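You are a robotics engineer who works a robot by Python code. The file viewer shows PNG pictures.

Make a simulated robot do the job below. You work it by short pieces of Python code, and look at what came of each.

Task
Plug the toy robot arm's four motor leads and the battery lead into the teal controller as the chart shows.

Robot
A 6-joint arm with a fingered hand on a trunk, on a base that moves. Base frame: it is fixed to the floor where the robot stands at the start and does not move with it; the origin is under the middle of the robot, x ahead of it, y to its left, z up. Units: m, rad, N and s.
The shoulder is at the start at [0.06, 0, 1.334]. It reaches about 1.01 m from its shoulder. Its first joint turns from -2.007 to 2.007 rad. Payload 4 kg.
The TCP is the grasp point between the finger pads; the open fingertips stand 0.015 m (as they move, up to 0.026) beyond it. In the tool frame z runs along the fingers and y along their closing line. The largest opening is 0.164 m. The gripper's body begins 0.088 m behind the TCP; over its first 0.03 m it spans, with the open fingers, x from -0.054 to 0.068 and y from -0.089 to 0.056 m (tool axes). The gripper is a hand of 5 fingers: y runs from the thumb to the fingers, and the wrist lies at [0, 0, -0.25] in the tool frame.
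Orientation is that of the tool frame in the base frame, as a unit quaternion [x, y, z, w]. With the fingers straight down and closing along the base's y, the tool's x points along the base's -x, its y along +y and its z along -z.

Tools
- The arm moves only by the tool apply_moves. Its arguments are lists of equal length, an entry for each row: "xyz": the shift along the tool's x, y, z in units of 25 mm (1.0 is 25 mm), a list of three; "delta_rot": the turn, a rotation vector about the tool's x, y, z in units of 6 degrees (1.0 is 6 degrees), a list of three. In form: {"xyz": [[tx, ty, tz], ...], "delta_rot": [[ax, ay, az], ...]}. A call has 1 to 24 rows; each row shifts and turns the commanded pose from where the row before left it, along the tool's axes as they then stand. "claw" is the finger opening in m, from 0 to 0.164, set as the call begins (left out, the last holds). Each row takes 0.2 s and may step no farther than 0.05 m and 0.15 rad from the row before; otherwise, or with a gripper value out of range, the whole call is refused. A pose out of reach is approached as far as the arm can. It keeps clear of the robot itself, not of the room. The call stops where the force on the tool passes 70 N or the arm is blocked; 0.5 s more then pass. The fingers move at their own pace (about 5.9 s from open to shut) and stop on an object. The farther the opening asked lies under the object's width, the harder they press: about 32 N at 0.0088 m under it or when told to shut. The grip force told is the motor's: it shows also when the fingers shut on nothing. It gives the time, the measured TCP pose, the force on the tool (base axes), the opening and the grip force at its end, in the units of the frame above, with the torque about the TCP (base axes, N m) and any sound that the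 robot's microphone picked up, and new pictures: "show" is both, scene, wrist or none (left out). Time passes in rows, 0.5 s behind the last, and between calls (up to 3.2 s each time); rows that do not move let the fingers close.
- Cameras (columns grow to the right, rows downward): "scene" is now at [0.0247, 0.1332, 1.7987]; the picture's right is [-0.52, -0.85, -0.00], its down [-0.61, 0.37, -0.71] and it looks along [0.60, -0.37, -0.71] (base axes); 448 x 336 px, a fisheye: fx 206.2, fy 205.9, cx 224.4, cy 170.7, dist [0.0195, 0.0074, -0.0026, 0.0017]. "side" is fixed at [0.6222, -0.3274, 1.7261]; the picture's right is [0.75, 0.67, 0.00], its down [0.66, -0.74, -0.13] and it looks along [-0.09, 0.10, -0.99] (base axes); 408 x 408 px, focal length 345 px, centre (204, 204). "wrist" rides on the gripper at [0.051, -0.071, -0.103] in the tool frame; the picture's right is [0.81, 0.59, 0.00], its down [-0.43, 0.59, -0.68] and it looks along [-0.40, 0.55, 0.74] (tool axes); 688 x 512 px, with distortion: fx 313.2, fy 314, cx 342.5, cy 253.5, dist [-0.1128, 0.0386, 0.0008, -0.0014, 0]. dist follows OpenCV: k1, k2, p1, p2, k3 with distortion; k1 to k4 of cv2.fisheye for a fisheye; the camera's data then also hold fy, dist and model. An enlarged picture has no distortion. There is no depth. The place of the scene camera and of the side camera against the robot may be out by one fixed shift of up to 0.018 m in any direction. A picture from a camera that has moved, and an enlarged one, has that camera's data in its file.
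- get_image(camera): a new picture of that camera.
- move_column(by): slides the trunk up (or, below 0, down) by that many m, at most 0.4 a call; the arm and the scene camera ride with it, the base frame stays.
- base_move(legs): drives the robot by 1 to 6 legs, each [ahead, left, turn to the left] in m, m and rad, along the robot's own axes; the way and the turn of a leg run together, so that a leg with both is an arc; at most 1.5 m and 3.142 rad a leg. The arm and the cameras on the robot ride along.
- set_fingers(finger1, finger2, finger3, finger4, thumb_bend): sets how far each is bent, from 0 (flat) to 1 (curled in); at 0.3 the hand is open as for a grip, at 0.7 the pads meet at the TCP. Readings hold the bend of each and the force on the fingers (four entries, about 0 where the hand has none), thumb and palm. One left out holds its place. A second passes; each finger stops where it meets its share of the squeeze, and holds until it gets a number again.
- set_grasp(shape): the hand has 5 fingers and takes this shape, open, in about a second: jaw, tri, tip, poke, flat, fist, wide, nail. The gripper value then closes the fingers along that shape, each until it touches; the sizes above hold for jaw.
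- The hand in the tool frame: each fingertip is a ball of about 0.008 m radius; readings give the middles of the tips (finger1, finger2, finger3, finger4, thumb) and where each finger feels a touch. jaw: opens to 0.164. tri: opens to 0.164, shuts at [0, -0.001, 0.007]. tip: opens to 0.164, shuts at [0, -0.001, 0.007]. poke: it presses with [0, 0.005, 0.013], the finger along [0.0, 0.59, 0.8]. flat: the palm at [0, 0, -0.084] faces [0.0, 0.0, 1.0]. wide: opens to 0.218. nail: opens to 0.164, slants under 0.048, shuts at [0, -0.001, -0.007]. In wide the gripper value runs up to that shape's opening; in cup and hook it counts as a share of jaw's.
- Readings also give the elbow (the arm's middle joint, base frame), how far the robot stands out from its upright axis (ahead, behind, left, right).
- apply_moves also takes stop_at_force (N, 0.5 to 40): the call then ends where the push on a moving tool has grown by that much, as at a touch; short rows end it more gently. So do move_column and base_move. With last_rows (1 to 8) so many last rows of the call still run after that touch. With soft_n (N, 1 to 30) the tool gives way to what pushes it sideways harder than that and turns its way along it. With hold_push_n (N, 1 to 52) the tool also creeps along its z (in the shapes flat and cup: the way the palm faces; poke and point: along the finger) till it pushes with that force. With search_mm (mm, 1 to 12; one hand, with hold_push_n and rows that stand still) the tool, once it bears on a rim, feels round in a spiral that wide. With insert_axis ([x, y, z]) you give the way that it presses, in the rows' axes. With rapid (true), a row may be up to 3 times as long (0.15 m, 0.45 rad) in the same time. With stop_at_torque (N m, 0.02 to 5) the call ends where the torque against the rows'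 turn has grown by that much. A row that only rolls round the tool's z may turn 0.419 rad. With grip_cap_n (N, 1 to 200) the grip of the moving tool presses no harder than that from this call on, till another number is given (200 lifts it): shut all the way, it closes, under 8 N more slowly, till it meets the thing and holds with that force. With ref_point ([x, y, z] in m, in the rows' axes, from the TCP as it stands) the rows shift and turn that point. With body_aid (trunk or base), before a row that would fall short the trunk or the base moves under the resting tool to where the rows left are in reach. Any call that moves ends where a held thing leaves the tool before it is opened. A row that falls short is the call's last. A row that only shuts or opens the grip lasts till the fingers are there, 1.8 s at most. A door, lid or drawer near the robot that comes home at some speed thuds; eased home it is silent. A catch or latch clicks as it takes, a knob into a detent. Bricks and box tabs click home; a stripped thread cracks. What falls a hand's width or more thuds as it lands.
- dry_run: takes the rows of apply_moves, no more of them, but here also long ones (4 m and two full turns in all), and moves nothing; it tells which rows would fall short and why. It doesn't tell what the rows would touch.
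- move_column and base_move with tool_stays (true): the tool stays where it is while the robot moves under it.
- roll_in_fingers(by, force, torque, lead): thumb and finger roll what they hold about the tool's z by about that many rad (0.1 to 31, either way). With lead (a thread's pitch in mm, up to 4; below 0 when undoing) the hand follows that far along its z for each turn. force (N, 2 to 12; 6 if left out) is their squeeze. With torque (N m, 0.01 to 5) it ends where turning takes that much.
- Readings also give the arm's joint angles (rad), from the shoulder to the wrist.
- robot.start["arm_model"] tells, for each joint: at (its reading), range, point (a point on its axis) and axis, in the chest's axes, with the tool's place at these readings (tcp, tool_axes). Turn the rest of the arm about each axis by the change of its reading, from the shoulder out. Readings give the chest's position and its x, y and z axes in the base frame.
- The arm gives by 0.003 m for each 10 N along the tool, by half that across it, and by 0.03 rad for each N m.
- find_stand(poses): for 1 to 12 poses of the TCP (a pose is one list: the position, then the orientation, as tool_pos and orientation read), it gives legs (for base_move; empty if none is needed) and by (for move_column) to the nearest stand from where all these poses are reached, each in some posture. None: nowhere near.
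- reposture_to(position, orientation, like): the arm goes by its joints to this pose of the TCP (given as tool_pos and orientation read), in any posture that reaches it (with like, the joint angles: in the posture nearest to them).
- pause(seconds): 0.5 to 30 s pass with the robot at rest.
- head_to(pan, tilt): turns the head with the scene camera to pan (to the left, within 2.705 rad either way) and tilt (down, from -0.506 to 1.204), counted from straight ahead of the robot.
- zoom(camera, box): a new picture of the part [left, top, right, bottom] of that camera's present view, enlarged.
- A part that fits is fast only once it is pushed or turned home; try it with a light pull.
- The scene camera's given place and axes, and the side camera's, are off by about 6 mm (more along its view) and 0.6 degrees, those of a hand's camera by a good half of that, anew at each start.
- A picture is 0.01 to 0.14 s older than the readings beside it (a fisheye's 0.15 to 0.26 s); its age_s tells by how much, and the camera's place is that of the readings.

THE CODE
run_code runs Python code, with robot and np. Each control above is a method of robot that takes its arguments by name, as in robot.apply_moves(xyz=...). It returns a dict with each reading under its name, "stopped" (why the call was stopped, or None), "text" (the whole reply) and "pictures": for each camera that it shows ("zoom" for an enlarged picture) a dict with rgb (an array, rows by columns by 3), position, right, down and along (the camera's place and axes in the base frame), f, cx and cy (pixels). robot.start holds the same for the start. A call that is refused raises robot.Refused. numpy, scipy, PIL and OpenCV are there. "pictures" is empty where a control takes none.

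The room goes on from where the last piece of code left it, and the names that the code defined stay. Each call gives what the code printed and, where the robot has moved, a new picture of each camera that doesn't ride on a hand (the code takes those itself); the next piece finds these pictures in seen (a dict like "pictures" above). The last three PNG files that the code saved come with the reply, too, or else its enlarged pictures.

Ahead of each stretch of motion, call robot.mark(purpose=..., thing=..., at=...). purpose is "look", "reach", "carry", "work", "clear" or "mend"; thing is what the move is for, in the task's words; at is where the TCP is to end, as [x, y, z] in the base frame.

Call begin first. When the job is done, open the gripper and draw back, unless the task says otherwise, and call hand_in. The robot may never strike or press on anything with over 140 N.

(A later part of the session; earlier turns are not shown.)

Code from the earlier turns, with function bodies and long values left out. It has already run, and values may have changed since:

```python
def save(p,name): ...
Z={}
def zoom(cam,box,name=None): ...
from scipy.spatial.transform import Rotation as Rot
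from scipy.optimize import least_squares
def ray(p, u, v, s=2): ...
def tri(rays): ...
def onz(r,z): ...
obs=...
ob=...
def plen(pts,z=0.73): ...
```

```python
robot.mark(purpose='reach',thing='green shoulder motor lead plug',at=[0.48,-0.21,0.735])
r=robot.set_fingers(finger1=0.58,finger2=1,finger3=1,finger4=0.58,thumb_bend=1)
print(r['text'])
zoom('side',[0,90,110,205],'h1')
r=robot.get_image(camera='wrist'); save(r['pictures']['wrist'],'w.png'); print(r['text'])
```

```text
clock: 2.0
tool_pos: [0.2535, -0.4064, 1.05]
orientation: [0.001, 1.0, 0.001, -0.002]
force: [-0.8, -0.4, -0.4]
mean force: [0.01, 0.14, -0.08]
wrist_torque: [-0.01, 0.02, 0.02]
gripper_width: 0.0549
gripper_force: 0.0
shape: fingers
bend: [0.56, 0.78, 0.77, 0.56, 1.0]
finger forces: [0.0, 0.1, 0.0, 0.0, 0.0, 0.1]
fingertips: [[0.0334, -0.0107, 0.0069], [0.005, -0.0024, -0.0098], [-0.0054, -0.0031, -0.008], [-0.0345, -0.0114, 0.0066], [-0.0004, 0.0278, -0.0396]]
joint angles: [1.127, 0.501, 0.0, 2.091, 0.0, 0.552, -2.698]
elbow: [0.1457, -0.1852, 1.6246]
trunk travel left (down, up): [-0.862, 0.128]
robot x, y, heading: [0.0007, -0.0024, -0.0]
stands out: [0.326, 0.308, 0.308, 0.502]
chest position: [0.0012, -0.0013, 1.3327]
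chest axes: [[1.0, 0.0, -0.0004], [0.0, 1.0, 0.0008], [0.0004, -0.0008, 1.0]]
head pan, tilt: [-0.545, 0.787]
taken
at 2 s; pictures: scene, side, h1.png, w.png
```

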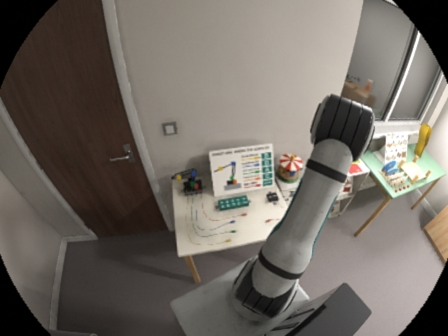

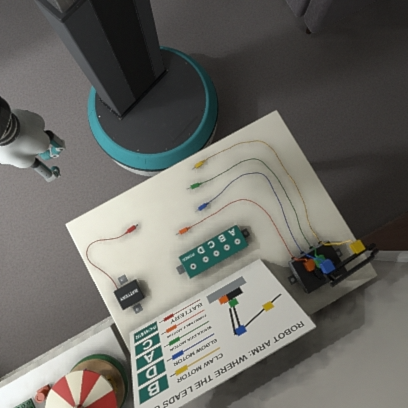

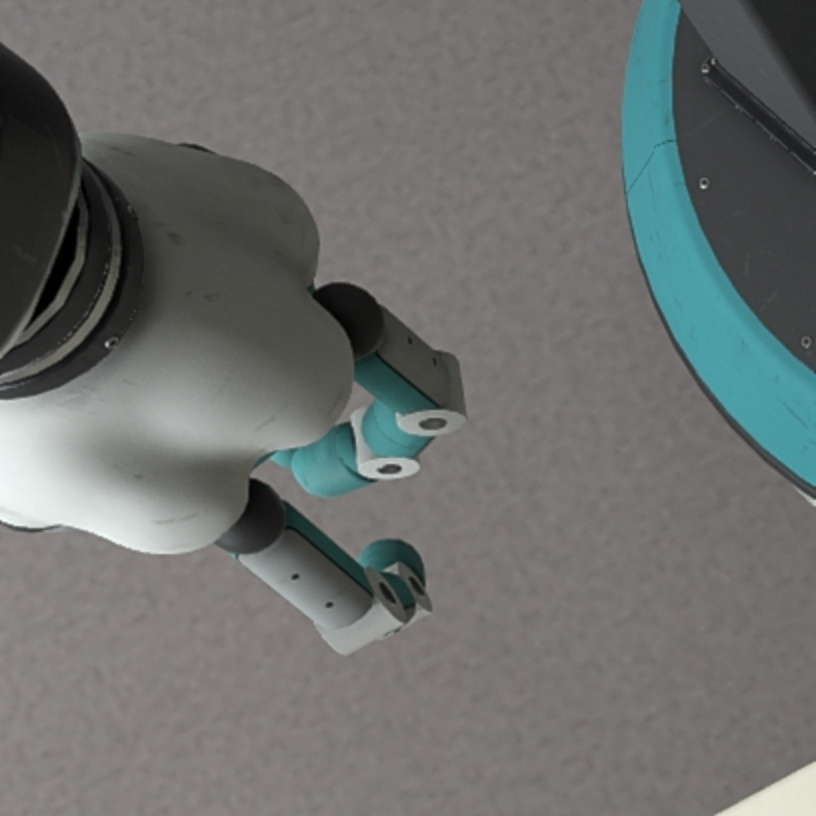

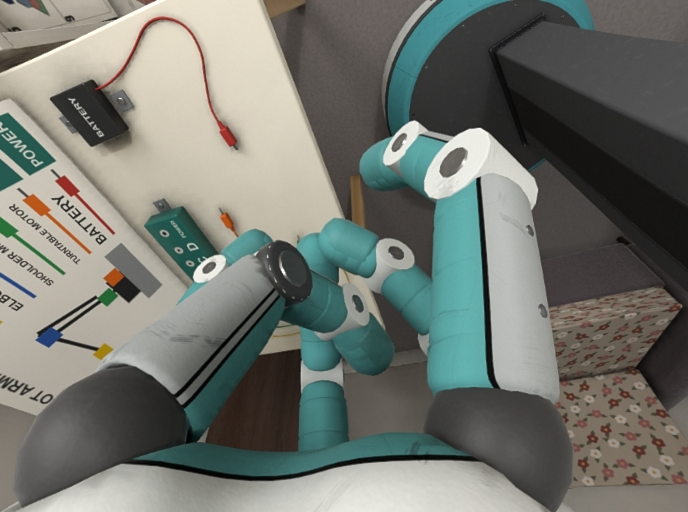

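```python
r=robot.pause(seconds=0.5)
print(r['text'])
r=robot.get_image(camera='wrist'); save(r['pictures']['wrist'],'w.png'); print(r['text'])
```

```text
clock: 2.6
tool_pos: [0.2535, -0.4064, 1.05]
orientation: [0.001, 1.0, 0.001, -0.002]
force: [-0.2, 0.2, 0.6]
mean force: [0.21, 0.26, -0.11]
wrist_torque: [0.0, 0.04, 0.03]
gripper_width: 0.0551
gripper_force: 0.0
shape: fingers
bend: [0.56, 0.81, 0.81, 0.56, 1.0]
finger forces: [0.0, 0.0, 0.1, 0.0, 0.0, 0.0]
fingertips: [[0.0334, -0.0107, 0.0069], [0.0054, -0.009, -0.0146], [-0.0046, -0.0082, -0.0147], [-0.0345, -0.0114, 0.0066], [-0.0004, 0.0278, -0.0396]]
joint angles: [1.127, 0.501, 0.0, 2.091, 0.0, 0.552, -2.698]
elbow: [0.1457, -0.1852, 1.6246]
trunk travel left (down, up): [-0.862, 0.128]
robot x, y, heading: [0.0007, -0.0024, -0.0]
stands out: [0.326, 0.308, 0.308, 0.502]
chest position: [0.0012, -0.0013, 1.3327]
chest axes: [[1.0, 0.0, -0.0004], [0.0, 1.0, 0.0008], [0.0004, -0.0008, 1.0]]
head pan, tilt: [-0.545, 0.787]
taken
at 3 s; pictures: scene, side, w.png
```

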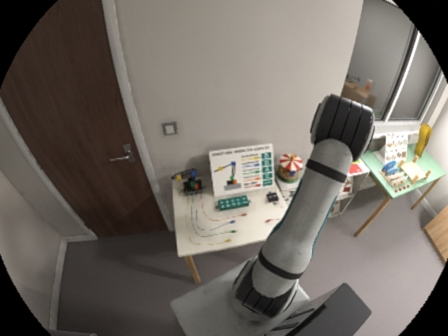

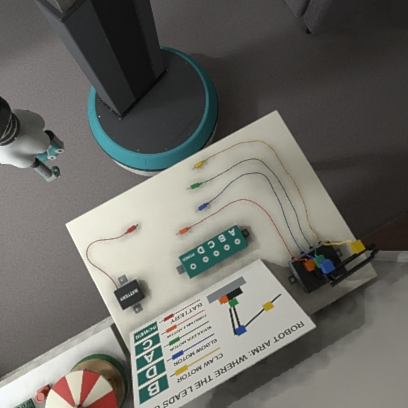

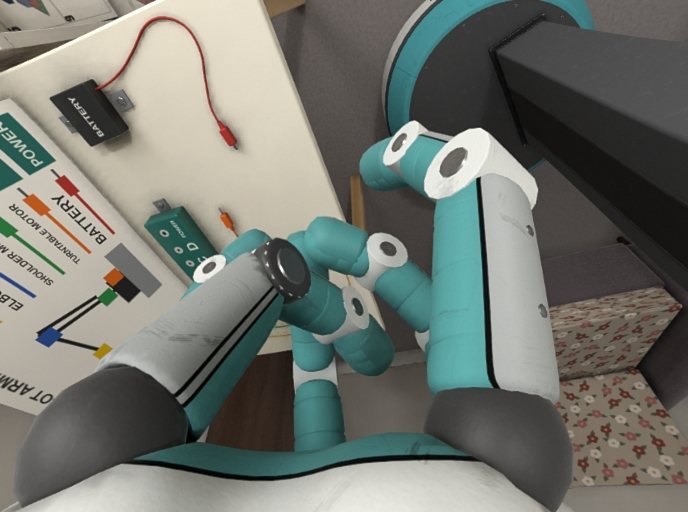

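```python
import cv2
AM=robot.start['arm_model']
q0=np.array(AM['at']);PT=np.array(AM['point']);AX=np.array(AM['axis']);RG=np.array(AM['range'])
T0=np.array(AM['tcp']);R0=np.array(AM['tool_axes']).T
idx=[0,1,3,4,5,6]
def fk(q,chest,Rc=np.eye(3),full=False):
    R=np.eye(3);t=np.zeros(3);pts={}
    for i in idx:
        pts[i]=Rc@(R@PT[i]+t)+chest
        Ri=Rot.from_rotvec(AX[i]/np.linalg.norm(AX[i])*(q[i]-q0[i])).as_matrix()
        t=R@(PT[i]-Ri@PT[i])+t;R=R@Ri
    if full: return pts
    return Rc@(R@T0+t)+chest,Rc@R@R0
def ik(p,R,chest,qi,Rc=np.eye(3)):
    def f(x):
        q=np.zeros(7);q[idx]=x
        a,b=fk(q,chest,Rc)
        return np.r_[a-p,0.2*Rot.from_matrix(b@R.T).as_rotvec()]
    s=least_squares(f,qi[idx],method='lm')
    q=np.zeros(7);q[idx]=s.x
    return q,np.linalg.norm(s.fun)
U=np.array([0.326,0.9454,0]);U/=np.linalg.norm(U);N=np.array([U[1],-U[0],0]);EZ=np.array([0,0,1.])
def Rlean(h,tilt,ysign):
    # hand leans toward horizontal direction h by tilt; ysign +1: tool +y is the upper side
    t=np.radians(tilt);z=-(np.sin(t)*h+np.cos(t)*EZ);y=ysign*(-np.cos(t)*h+np.sin(t)*EZ)
    return np.c_[np.cross(y,z),y,z]
def hdir(deg): return np.array([np.cos(np.radians(deg)),np.sin(np.radians(deg)),0])
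def track(p0,Ra,p1,Rb,chest,q,n=12):
    rv=Rot.from_matrix(Rb@Ra.T).as_rotvec();Q=[]
    for s in np.linspace(0,1,n+1)[1:]:
        q,e=ik(p0+(p1-p0)*s,Rot.from_rotvec(rv*s).as_matrix()@Ra,chest,q);Q.append(np.r_[q,e])
    return np.array(Q)
pw=r['pictures']['wrist']
st=robot.start
def rayw(p,u,v):
    K=np.array([[p['f'],0,p['cx']],[0,p['fy'],p['cy']],[0,0,1]])
    x,y=cv2.undistortPoints(np.array([[[u,v]]],float),K,np.array(p['dist']))[0,0]
    d=p['along']+p['right']*x+p['down']*y
    return np.array(p['position']),d/np.linalg.norm(d)
Pt=np.array([0.2535,-0.4064,1.05]);Rt=Rot.from_quat([0.001,1,0.001,-0.002]).as_matrix()
def infinger(u,v,ang):
    o,d=rayw(pw,u,v);o=Rt.T@(o-Pt);d=Rt.T@d
    nn=hdir(ang+90);x=o-d*(o@nn)/(d@nn);return x,x@hdir(ang)
for nme,u,v,a in [('f1 base',503,450,-18),('f1 pip',480,168,-18),('f1 dip',418,145,-18),('f1 tip',381,170,-18),('th base',105,440,-90),('th pip',268,275,-90),('th dip',338,308,-90),('th tip',371,352,-90)]:
    print(nme,*infinger(u,v,a))
for cz in [1.333,1.2,1.05,0.95]:
  for ys in [1,-1]:
    chest=np.array([0,0,cz])
    q,e=ik(Pt+[0,0,cz-1.333],Rt,chest,q0)
    pp=np.array([0.48,-0.21,0.73]);Rp=Rlean(U,35,ys)
    Q=track(Pt+[0,0,cz-1.333],Rt,pp,Rp,chest,q);print(cz,ys,'pick',Q[-1])
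    for az in [-109,-150,-199]:
        Q2=track(pp+[0,0,0.06],Rp,np.array([0.68,-0.25,0.77]),Rlean(hdir(az),55,-ys),chest,Q[-1,:7]);print('    ins',az,Q2[-1],np.abs(Q2[:,5]).max().round(2),np.abs(Q2[:,5]).min().round(2))
```

```text
f1 base [ 0.0427 -0.0139 -0.0901] 0.04487733951594622
f1 pip [ 0.0602 -0.0196 -0.0307] 0.0633126082561664
f1 dip [ 0.048  -0.0156  0.0067] 0.05043866377021636
f1 tip [ 0.0295 -0.0096  0.017 ] 0.031027176907072237
th base [ 0.     -0.0516 -0.0906] 0.051647859402759004
th pip [ 0.     -0.0312 -0.0436] 0.031162426185318032
th dip [ 0.      0.0011 -0.0348] -0.0011004567471513127
th tip [ 0.      0.0221 -0.0423] -0.022068250034257303
1.333 1 pick [ 0.1595  1.4898  0.      1.4519 -1.1397  0.6705 -3.4627  0.    ]
    ins -109 [ 0.6705  1.9995  0.      0.2061  0.9042  1.2947 -5.414   0.0403] 1.29 0.38
    ins -150 [ 0.673   1.6865  0.      0.9768  1.5727  0.8675 -5.6854  0.    ] 0.87 0.18
    ins -199 [ 0.4073  1.5442  0.      1.4164 -3.2302  0.7791  0.0202  0.    ] 0.78 0.17
1.333 -1 pick [ 0.1596  1.4897  0.      1.4524 -1.1401  0.6704 -0.3207  0.    ]
    ins -109 [ 0.6706  1.9996  0.      0.2062  0.9042  1.2948 -2.2725  0.0403] 1.29 0.38
    ins -150 [ 0.673   1.6864  0.      0.9771  1.5729  0.8675 -2.5442  0.    ] 0.87 0.18
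    ins -199 [ 0.4071  1.5443  0.      1.4164 -3.23    0.7791  3.1618  0.    ] 0.78 0.17
1.2 1 pick [ 0.1597  1.1272  0.      1.7641 -1.084   0.6929 -3.5347  0.    ]
    ins -109 [ 0.6765  1.8453  0.      0.2062  0.8817  1.5394 -5.2952  0.0032] 1.54 0.49
    ins -150 [ 0.6731  1.3012  0.      1.3749  1.5835  0.8676 -5.7022  0.    ] 0.87 0.29
    ins -199 [ 0.4074  1.1767  0.      1.7504 -3.2336  0.7456  0.0247  0.    ] 0.75 0.1
1.2 -1 pick [ 0.1598  1.127   0.      1.7645 -1.0843  0.6927 -0.3928  0.    ]
    ins -109 [ 0.6766  1.8454  0.      0.2062  0.8817  1.5396 -2.1537  0.0031] 1.54 0.49
    ins -150 [ 0.6731  1.3012  0.      1.3752  1.5837  0.8676 -2.561   0.    ] 0.87 0.29
    ins -199 [ 0.4073  1.1768  0.      1.7504 -3.2333  0.7457  3.1662  0.    ] 0.75 0.1
1.05 1 pick [ 0.1599  0.741   0.      1.9635 -0.9128  0.7946 -3.7668  0.    ]
    ins -109 [ 0.6765  1.3135  0.      0.8389  0.8848  1.4876 -5.3732  0.    ] 1.49 0.71
    ins -150 [ 0.6732  0.9423  0.      1.6054  1.475   0.873  -5.5343  0.    ] 0.87 0.52
    ins -199 [ 0.4076  0.7831  0.      1.9723 -0.1152 -0.5747 -3.088   0.    ] 0.78 0.03
1.05 -1 pick [ 0.16    0.7407  0.      1.9638 -0.9129  0.7945 -0.6251  0.    ]
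    ins -109 [ 0.6765  1.3133  0.      0.8395  0.8848  1.4875 -2.2319  0.    ] 1.49 0.71
    ins -150 [ 0.6732  0.9422  0.      1.6057  1.4752  0.873  -2.393   0.    ] 0.87 0.52
    ins -199 [ 0.4074  0.7831  0.      1.9724 -0.1149 -0.5749  0.0535  0.    ] 0.78 0.03
0.95 1 pick [ 0.16    0.5072  0.      2.01   -0.7902  0.9183 -3.9534  0.    ]
    ins -109 [ 0.6765  1.1235  0.      0.9348  0.8809  1.5475 -5.3004  0.    ] 1.55 0.9
    ins -150 [ 0.6732  0.7363  0.      1.6663  1.3572  0.8954 -5.3489  0.    ] 0.94 0.7
    ins -199 [ 0.4077  0.5395  0.      2.034   2.9782  0.3947 -6.1753  0.    ] 0.94 0.09
0.95 -1 pick [ 0.1601  0.5069  0.      2.0103 -0.7903  0.9182 -0.8117  0.    ]
    ins -109 [ 0.6766  1.1232  0.      0.9354  0.8809  1.5473 -2.1591  0.    ] 1.55 0.9
    ins -150 [ 0.6732  0.7362  0.      1.6667  1.3574  0.8954 -2.2076  0.    ] 0.94 0.7
    ins -199 [ 0.4075  0.5396  0.      2.0341  2.9787  0.3948 -3.0341  0.    ] 0.94 0.09
at 3 s; pictures: none, as the robot has not moved
```

```python
X={k:tri([ray(Z[n],u,v) for n,u,v in o])[0] for k,o in obs.items()}
job=[('g','A'),('y','B'),('o','C'),('b','D'),('r','P')]
for cz in [1.333,1.2,1.13]:
    chest=np.array([0,0,cz]);p=Pt+[0,0,cz-1.333];R=Rt
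    q,e=ik(p,R,chest,q0)
    for c,s in job:
        h=X[c+'_tail']-X[c+'_tip'];h[2]=0;h/=np.linalg.norm(h)
        pp=X[c+'_tail']-0.022*h;Rp=Rlean(h,45,-1)
        Q=track(p,R,pp,Rp,chest,q,24);print(cz,c,'az',np.degrees(np.arctan2(h[1],h[0])).round(1),'pick',Q[-1])
        p=X[s]+[0,0,0.015];R=Rlean(hdir(-135),45,1)
        Q2=track(pp+[0,0,0.06],Rp,p,R,chest,Q[-1,:7],24);print('            ins',Q2[-1],np.abs(Q2[:,5]).max().round(2),np.abs(Q2[:,5]).min().round(2));q=Q2[-1,:7]
```

```text
1.333 g az 63.6 pick [ 0.1009  1.6185  0.      1.2315 -0.9814  0.9199 -0.3458  0.    ]
            ins [ 0.6488  1.746   0.      0.7226  1.0897  0.9117 -2.2436  0.    ] 0.91 0.36
1.333 y az 77.7 pick [-0.0469  1.5516  0.      1.5056 -1.2303  0.8098 -0.1133  0.    ]
            ins [ 0.7001  1.7994  0.      0.6083  1.0238  0.9705 -2.1982  0.    ] 0.97 0.21
1.333 o az 68.8 pick [ 0.2918  1.7473  0.      0.8761 -1.0561  0.9432 -0.657   0.    ]
            ins [ 0.7491  1.8963  0.      0.4103  0.9484  1.0552 -2.1214  0.    ] 1.06 0.5
1.333 b az 76.3 pick [ 0.1323  1.6491  0.      1.1337 -1.1446  0.8815 -0.4703  0.    ]
            ins [ 0.7942  1.9971  0.      0.2061  0.8907  1.1249 -2.0539  0.0055] 1.12 0.38
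1.333 r az -103.4 pick [1.0696 2.0238 0.     0.2062 0.5    1.4331 0.5593 0.0308]
            ins [ 0.8436  1.9878  0.      0.2061  0.873   1.1215 -2.0753  0.0161] 1.55 1.12
1.2 g az 63.6 pick [ 0.1011  1.2459  0.      1.594  -0.9752  0.9255 -0.3564  0.    ]
            ins [ 0.6488  1.3368  0.      1.1705  1.117   0.8942 -2.2876  0.    ] 0.9 0.46
1.2 y az 77.7 pick [-0.0467  1.18    0.      1.8459 -1.2028  0.8207 -0.1537  0.    ]
            ins [ 0.7001  1.3648  0.      1.1077  1.0636  0.9379 -2.267   0.    ] 0.94 0.31
1.2 o az 68.8 pick [ 0.2919  1.3453  0.      1.3138 -1.0793  0.9259 -0.6181  0.    ]
            ins [ 0.7492  1.3999  0.      1.0303  1.0114  0.9863 -2.2418  0.    ] 0.99 0.57
1.2 b az 76.3 pick [ 0.1325  1.2722  0.      1.5104 -1.1446  0.8815 -0.4705  0.    ]
            ins [ 0.7964  1.4429  0.      0.9363  0.9608  1.0409 -2.2124  0.    ] 1.04 0.46
1.2 r az -103.4 pick [1.0695 1.6734 0.     0.5799 0.4949 1.5324 0.5488 0.    ]
            ins [ 0.8494  1.5114  0.      0.7916  0.9032  1.1169 -2.1688  0.    ] 1.47 1.06
1.13 g az 63.6 pick [ 0.1012  1.0646  0.      1.723  -0.944   0.9555 -0.4094  0.    ]
            ins [ 0.6489  1.1683  0.      1.2972  1.0876  0.9131 -2.2402  0.    ] 0.95 0.54
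1.13 y az 77.7 pick [-0.0465  0.9866  0.      1.9752 -1.1491  0.8454 -0.2337  0.    ]
            ins [ 0.7002  1.1952  0.      1.2396  1.04    0.9566 -2.2266  0.    ] 0.96 0.41
1.13 o az 68.8 pick [ 0.292   1.1686  0.      1.4527 -1.0549  0.9442 -0.6593  0.    ]
            ins [ 0.7492  1.2279  0.      1.1697  0.9936  1.0038 -2.2092  0.    ] 1.0 0.64
1.13 b az 76.3 pick [ 0.1326  1.0934  0.      1.6409 -1.1094  0.9023 -0.5267  0.    ]
            ins [ 0.7964  1.2667  0.      1.087   0.9488  1.0556 -2.1885  0.    ] 1.06 0.55
1.13 r az -103.4 pick [1.0695 1.4424 0.     0.8451 0.4958 1.5023 0.5325 0.    ]
            ins [ 0.8494  1.3248  0.      0.9662  0.8987  1.1244 -2.1583  0.    ] 1.5 1.08
at 3 s; pictures: none, as the robot has not moved
```

```python
S={}
def upd(r):
    S['p']=np.array(r['tool_pos']);S['R']=Rot.from_quat(r['orientation']).as_matrix();S['r']=r
    return r
def brief(r):
    print('t',r['clock'],'stopped:',r['stopped'],'pos',np.array(r['tool_pos']),'F',r.get('mean force',r['force']),'T',r['wrist_torque'],'\n  bend',r['bend'],'ff',r['finger forces'],'q',r['joint angles'],'\n  tips',np.array(r['fingertips']).tolist())
robot.mark(purpose='reach',thing='green shoulder motor lead plug',at=[0.48,-0.21,0.735])
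r=upd(robot.move_column(by=-0.13));print(r['text'])
r=robot.get_image(camera='wrist'); save(r['pictures']['wrist'],'w.png')
```

```text
clock: 4.7
tool_pos: [0.2518, -0.4051, 0.9196]
orientation: [0.001, 1.0, 0.001, -0.001]
force: [-0.3, 0.4, -0.2]
wrist_torque: [0.02, 0.02, 0.05]
gripper_width: 0.0551
gripper_force: 0.0
shape: fingers
bend: [0.56, 0.85, 0.85, 0.56, 1.0]
finger forces: [0.0, 0.1, 0.0, 0.0, 0.1, 0.1]
fingertips: [[0.0334, -0.0107, 0.0069], [0.0046, -0.013, -0.0227], [-0.0049, -0.0138, -0.0218], [-0.0345, -0.0114, 0.0066], [-0.0004, 0.0278, -0.0396]]
joint angles: [1.129, 0.499, 0.0, 2.093, 0.0, 0.55, -2.7]
elbow: [0.1486, -0.1839, 1.4939]
trunk travel left (down, up): [-0.732, 0.258]
robot x, y, heading: [0.0007, -0.0024, -0.0]
stands out: [0.326, 0.308, 0.308, 0.502]
chest position: [0.0004, -0.0009, 1.204]
chest axes: [[1.0, 0.0, -0.0004], [0.0, 1.0, 0.0008], [0.0004, -0.0008, 1.0]]
head pan, tilt: [-0.545, 0.787]
at 5 s; pictures: scene, side, w.png
```

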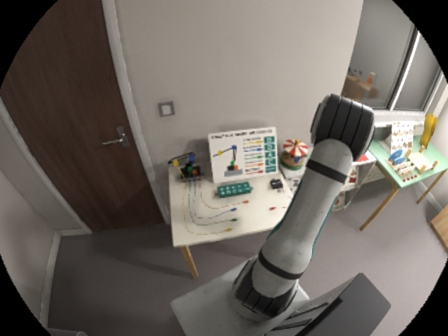

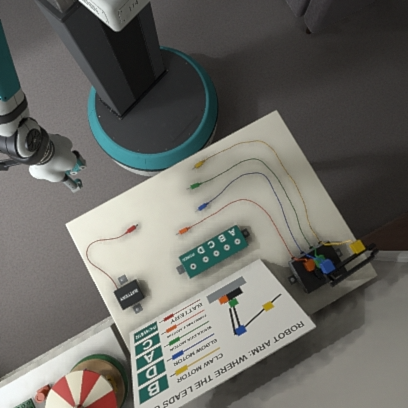

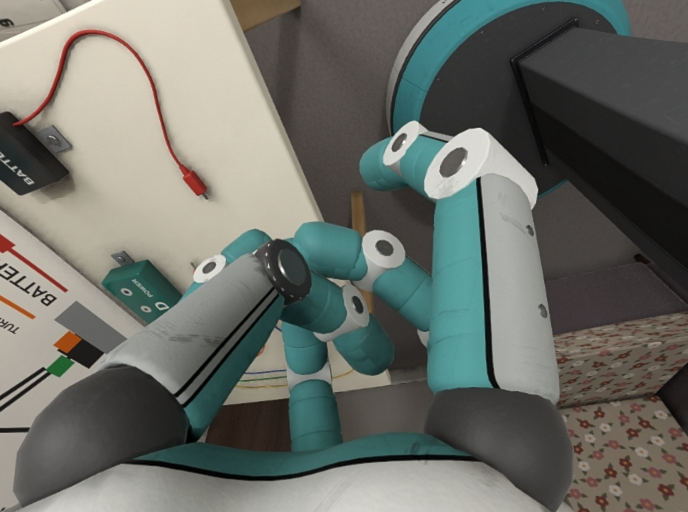

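```python
zoom('wrist',[90,230,190,330],'w4');zoom('wrist',[140,130,240,230],'w5')
PIN=np.array([-0.0005,-0.0047,0.007])   # pinch point in the tool frame
def rows_from(poses,p,R):
    xyz=[];rot=[]
    for p1,R1 in poses:
        xyz.append((R.T@(p1-p)/0.025).tolist());rot.append((Rot.from_matrix(R.T@R1).as_rotvec()/np.radians(6)).tolist());p,R=p1,R1
    return xyz,rot
def ease(n,k=0.25):
    t=(np.arange(n)+0.5)/n;v=np.minimum(1,np.minimum(t,1-t)/k+0.1);return np.cumsum(v)/v.sum()
def bez(P,s):
    P=[np.array(x,float) for x in P]
    while len(P)>1:P=[a+(b-a)*s for a,b in zip(P[:-1],P[1:])]
    return P[0]
def plan(p1,R1,via=(),n=None,vmax=0.035,wmax=0.135,rs=None):
    p,R=S['p'],S['R'];rv=Rot.from_matrix(R1@R.T).as_rotvec()
    for m in ([n] if n else range(2,60)):
        poses=[(bez([p,*via,p1],s),Rot.from_rotvec(rv*(rs(s) if rs else s)).as_matrix()@R) for s in ease(m)]
        xyz,rot=rows_from(poses,p,R)
        if np.linalg.norm(xyz,axis=1).max()*0.025<=vmax and np.linalg.norm(rot,axis=1).max()*np.radians(6)<=wmax:break
    return poses,xyz,rot
def simq(poses):
    q=np.array(S['r']['joint angles']);ch=np.array(S['r']['chest position']);out=[]
    for p,R in poses:
        q,e=ik(p,R,ch,q);out.append(np.r_[p,q[idx],e])
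    return np.array(out)
def run(xyz,rot,**kw):
    for i in range(0,len(xyz),24):
        r=upd(robot.apply_moves(xyz=xyz[i:i+24],delta_rot=rot[i:i+24],**kw))
        if r['stopped']:break
    brief(r);return r
h=hdir(63.6);Rp=Rlean(h,45,-1);pp=X['g_tail']-0.021*h
tgt=np.r_[pp[:2],0.775]-Rp@PIN+0.012*h
poses,xyz,rot=plan(tgt,Rp,via=[tgt+[-0.03,-0.02,0.12]],wmax=0.148)
print(len(xyz));print(simq(poses))
print(robot.dry_run(xyz=xyz,delta_rot=rot)['text'])
```

```text
18
[[ 0.2579 -0.3994  0.9189  1.1059  0.4995  2.1025 -0.0165  0.5343 -2.654   0.    ]
 [ 0.2703 -0.3879  0.9173  1.0598  0.488   2.1308 -0.0521  0.501  -2.5636  0.    ]
 [ 0.2883 -0.3711  0.9146  0.9884  0.4764  2.1659 -0.1214  0.4574 -2.41    0.    ]
 [ 0.3113 -0.3497  0.9104  0.8912  0.4715  2.1992 -0.2436  0.4144 -2.1735  0.    ]
 [ 0.3358 -0.327   0.9047  0.7806  0.48    2.2191 -0.4124  0.3907 -1.8747  0.    ]
 [ 0.3587 -0.306   0.898   0.6734  0.5022  2.2212 -0.5827  0.3946 -1.5775  0.    ]
 [ 0.3797 -0.2866  0.8904  0.5723  0.5362  2.2075 -0.7232  0.422  -1.3153  0.    ]
 [ 0.399  -0.269   0.8819  0.4795  0.58    2.1802 -0.822   0.4656 -1.1024  0.    ]
 [ 0.4166 -0.2531  0.8724  0.3962  0.6317  2.1413 -0.8832  0.5191 -0.9356  0.    ]
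 [ 0.4324 -0.239   0.8619  0.3227  0.6896  2.0929 -0.9171  0.5778 -0.8054  0.    ]
 [ 0.4465 -0.2265  0.8506  0.259   0.7525  2.0367 -0.9328  0.6393 -0.7025  0.    ]
 [ 0.4588 -0.2157  0.8383  0.2044  0.8193  1.9741 -0.9372  0.7021 -0.6195  0.    ]
 [ 0.4694 -0.2066  0.825   0.1584  0.8893  1.9061 -0.935   0.7652 -0.5512  0.    ]
 [ 0.4783 -0.1993  0.8108  0.12    0.9622  1.8335 -0.9294  0.8283 -0.4939  0.    ]
 [ 0.4846 -0.1942  0.7976  0.0923  1.0284  1.7663 -0.9231  0.8834 -0.4505  0.    ]
 [ 0.4885 -0.1913  0.7872  0.0748  1.0792  1.7141 -0.9182  0.9245 -0.4215  0.    ]
 [ 0.4906 -0.1898  0.7801  0.0647  1.1134  1.6786 -0.915   0.9515 -0.4038  0.    ]
 [ 0.4915 -0.1892  0.7766  0.0602  1.1302  1.661  -0.9134  0.9647 -0.3956  0.    ]]
every row is in reach
fingertips at the last pose, as now bent (base frame): [[0.456, -0.185, 0.779], [0.49, -0.18, 0.802], [0.499, -0.185, 0.801], [0.517, -0.215, 0.78], [0.513, -0.146, 0.785]]
at 5 s; pictures: scene, side, w4.png, w5.png
```

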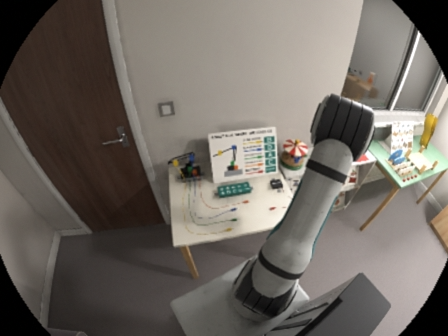

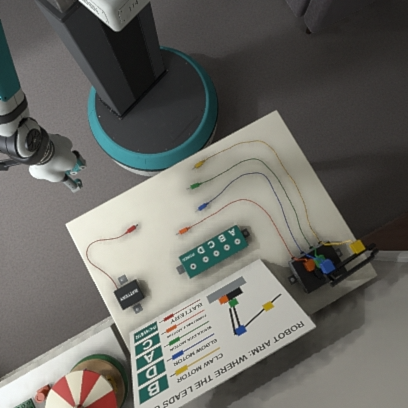

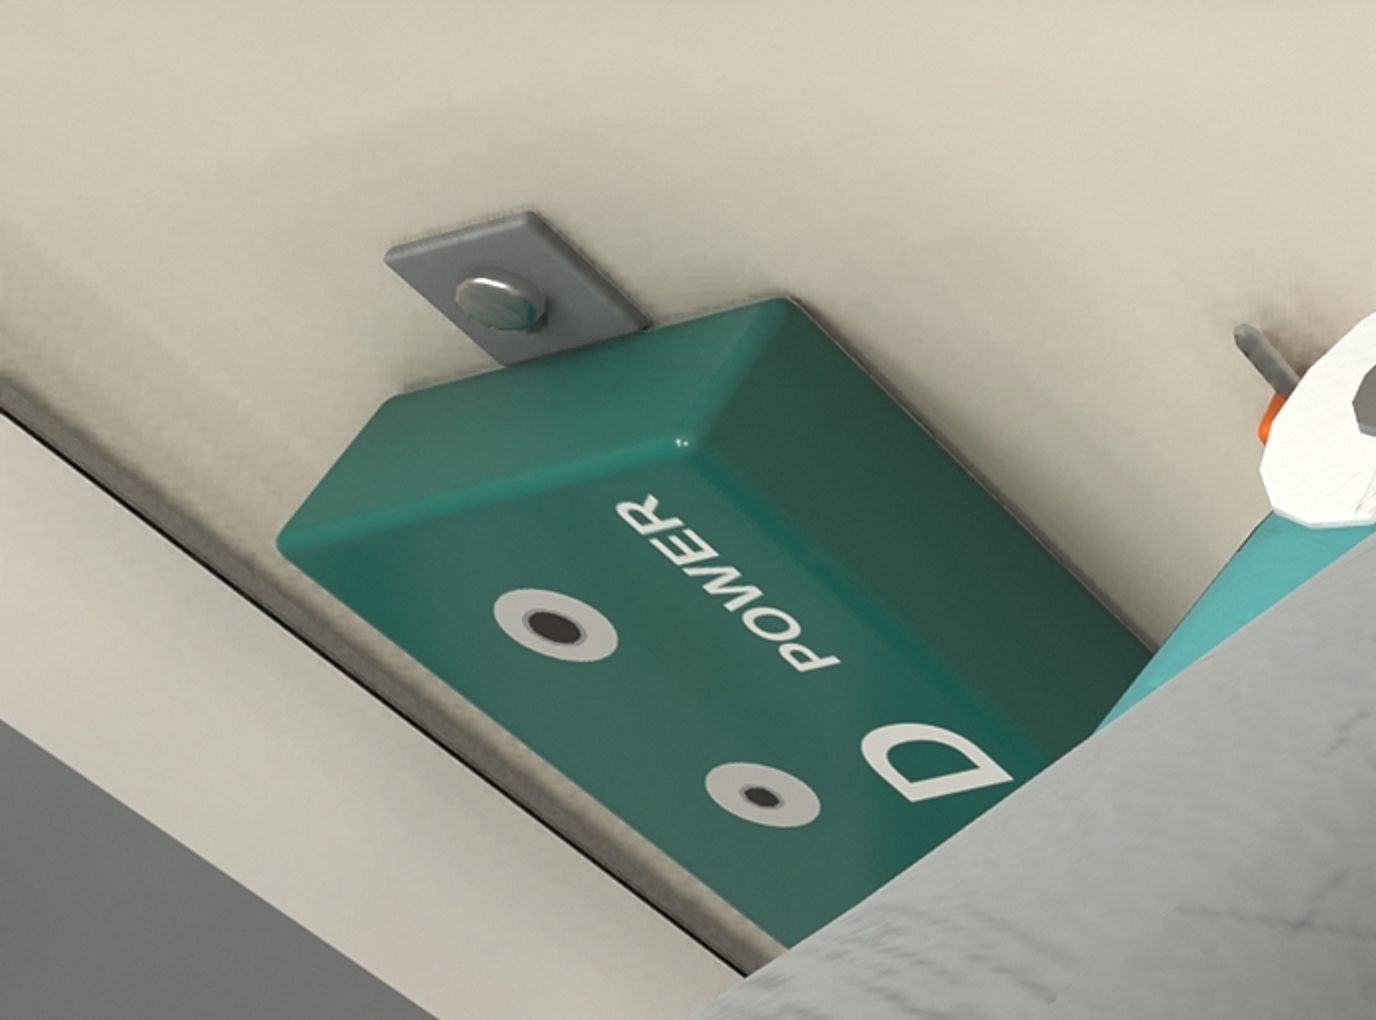

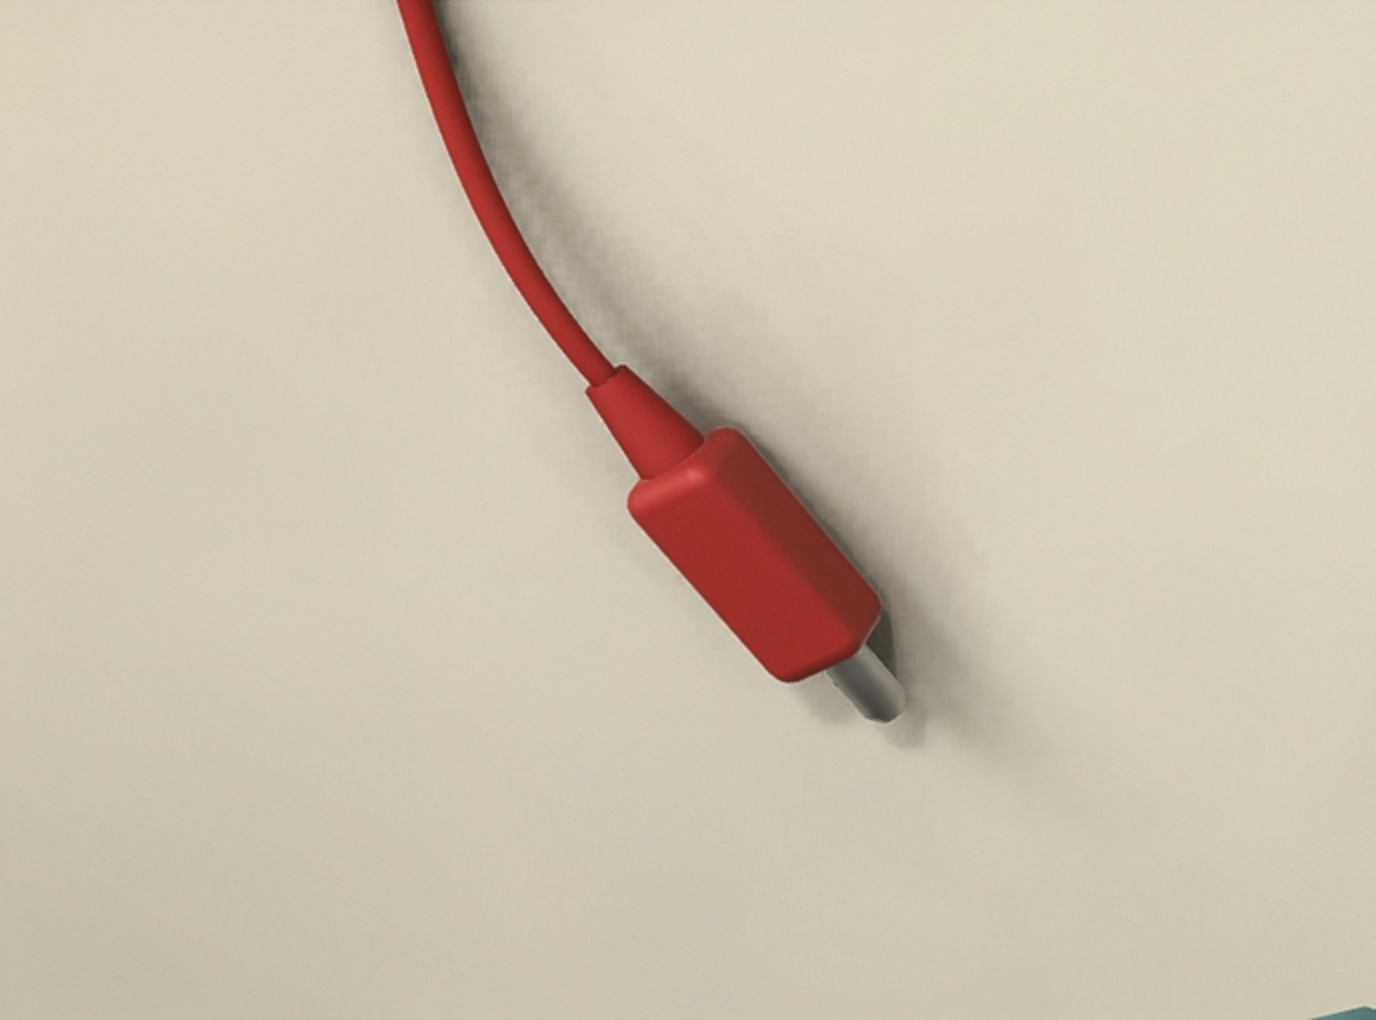

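```python
r=run(xyz,rot,show='wrist');save(r['pictures']['wrist'],'w.png');print(tgt,Rot.from_matrix(S['R']@Rp.T).as_rotvec())
zoom('side',[160,90,280,210],'s6')
```

```text
t 9.3 stopped: None pos [ 0.4937 -0.1883  0.7768] F [0.7, -1.0, 0.0] T [0.0, -0.01, 0.02] 
  bend [0.57, 0.86, 0.86, 0.56, 1.0] ff [0.0, 0.1, 0.0, 0.1, 0.0, 0.0] q [0.061, 1.124, 0.0, 1.665, -0.911, 0.965, -0.396] 
  tips [[0.0334, -0.0107, 0.0069], [0.0051, -0.0133, -0.0252], [-0.0049, -0.0131, -0.0257], [-0.0345, -0.0114, 0.0066], [0.0005, 0.0294, -0.0417]]
[ 0.4915 -0.1892  0.7766] [ 0.0015  0.     -0.0022]
at 9 s; pictures: scene, side, w.png, s6.png
```

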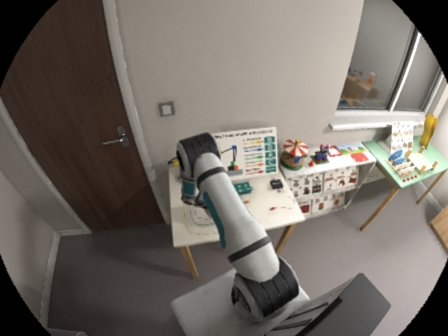

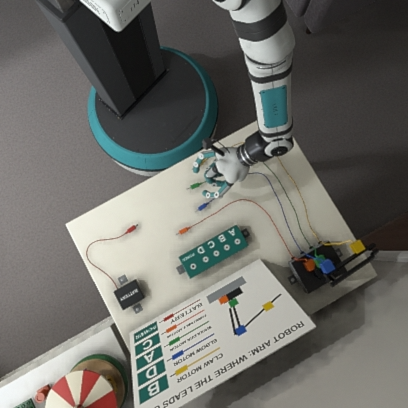

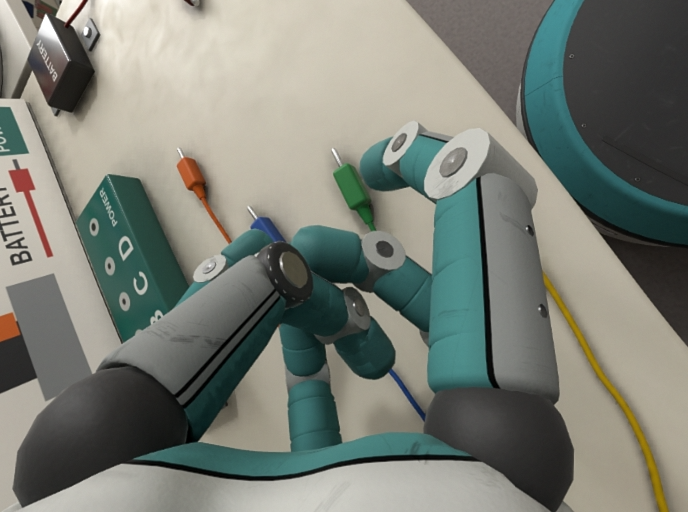

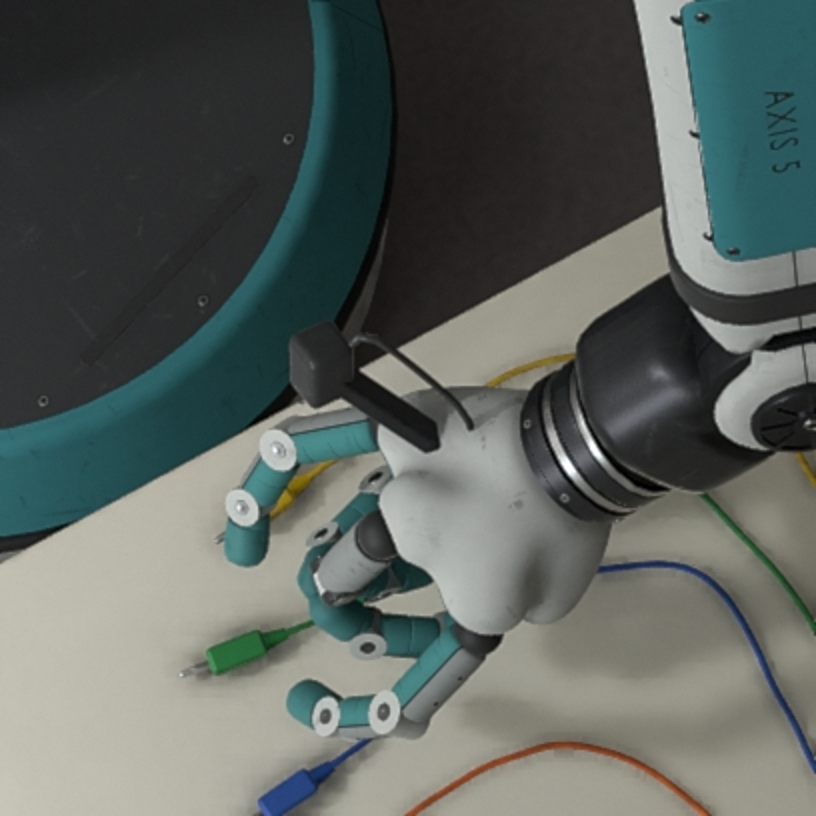

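```python
zoom('wrist',[290,130,410,240],'w6');zoom('wrist',[70,170,200,330],'w7');zoom('wrist',[160,140,290,250],'w8')
HP={}
for n in ['w6','w7','w8']:HP[n]=(S['p'],S['R'])
p=Z['w6'];print(S['R'].T@(p['position']-S['p']),S['R'].T@p['right'],S['R'].T@p['down'],S['R'].T@p['along'])
```

```text
[ 0.0521 -0.0704 -0.1012] [ 0.8086  0.5883 -0.001 ] [-0.4335  0.5947 -0.6772] [-0.3978  0.548   0.7359]
at 9 s; pictures: w6.png, w7.png, w8.png
```

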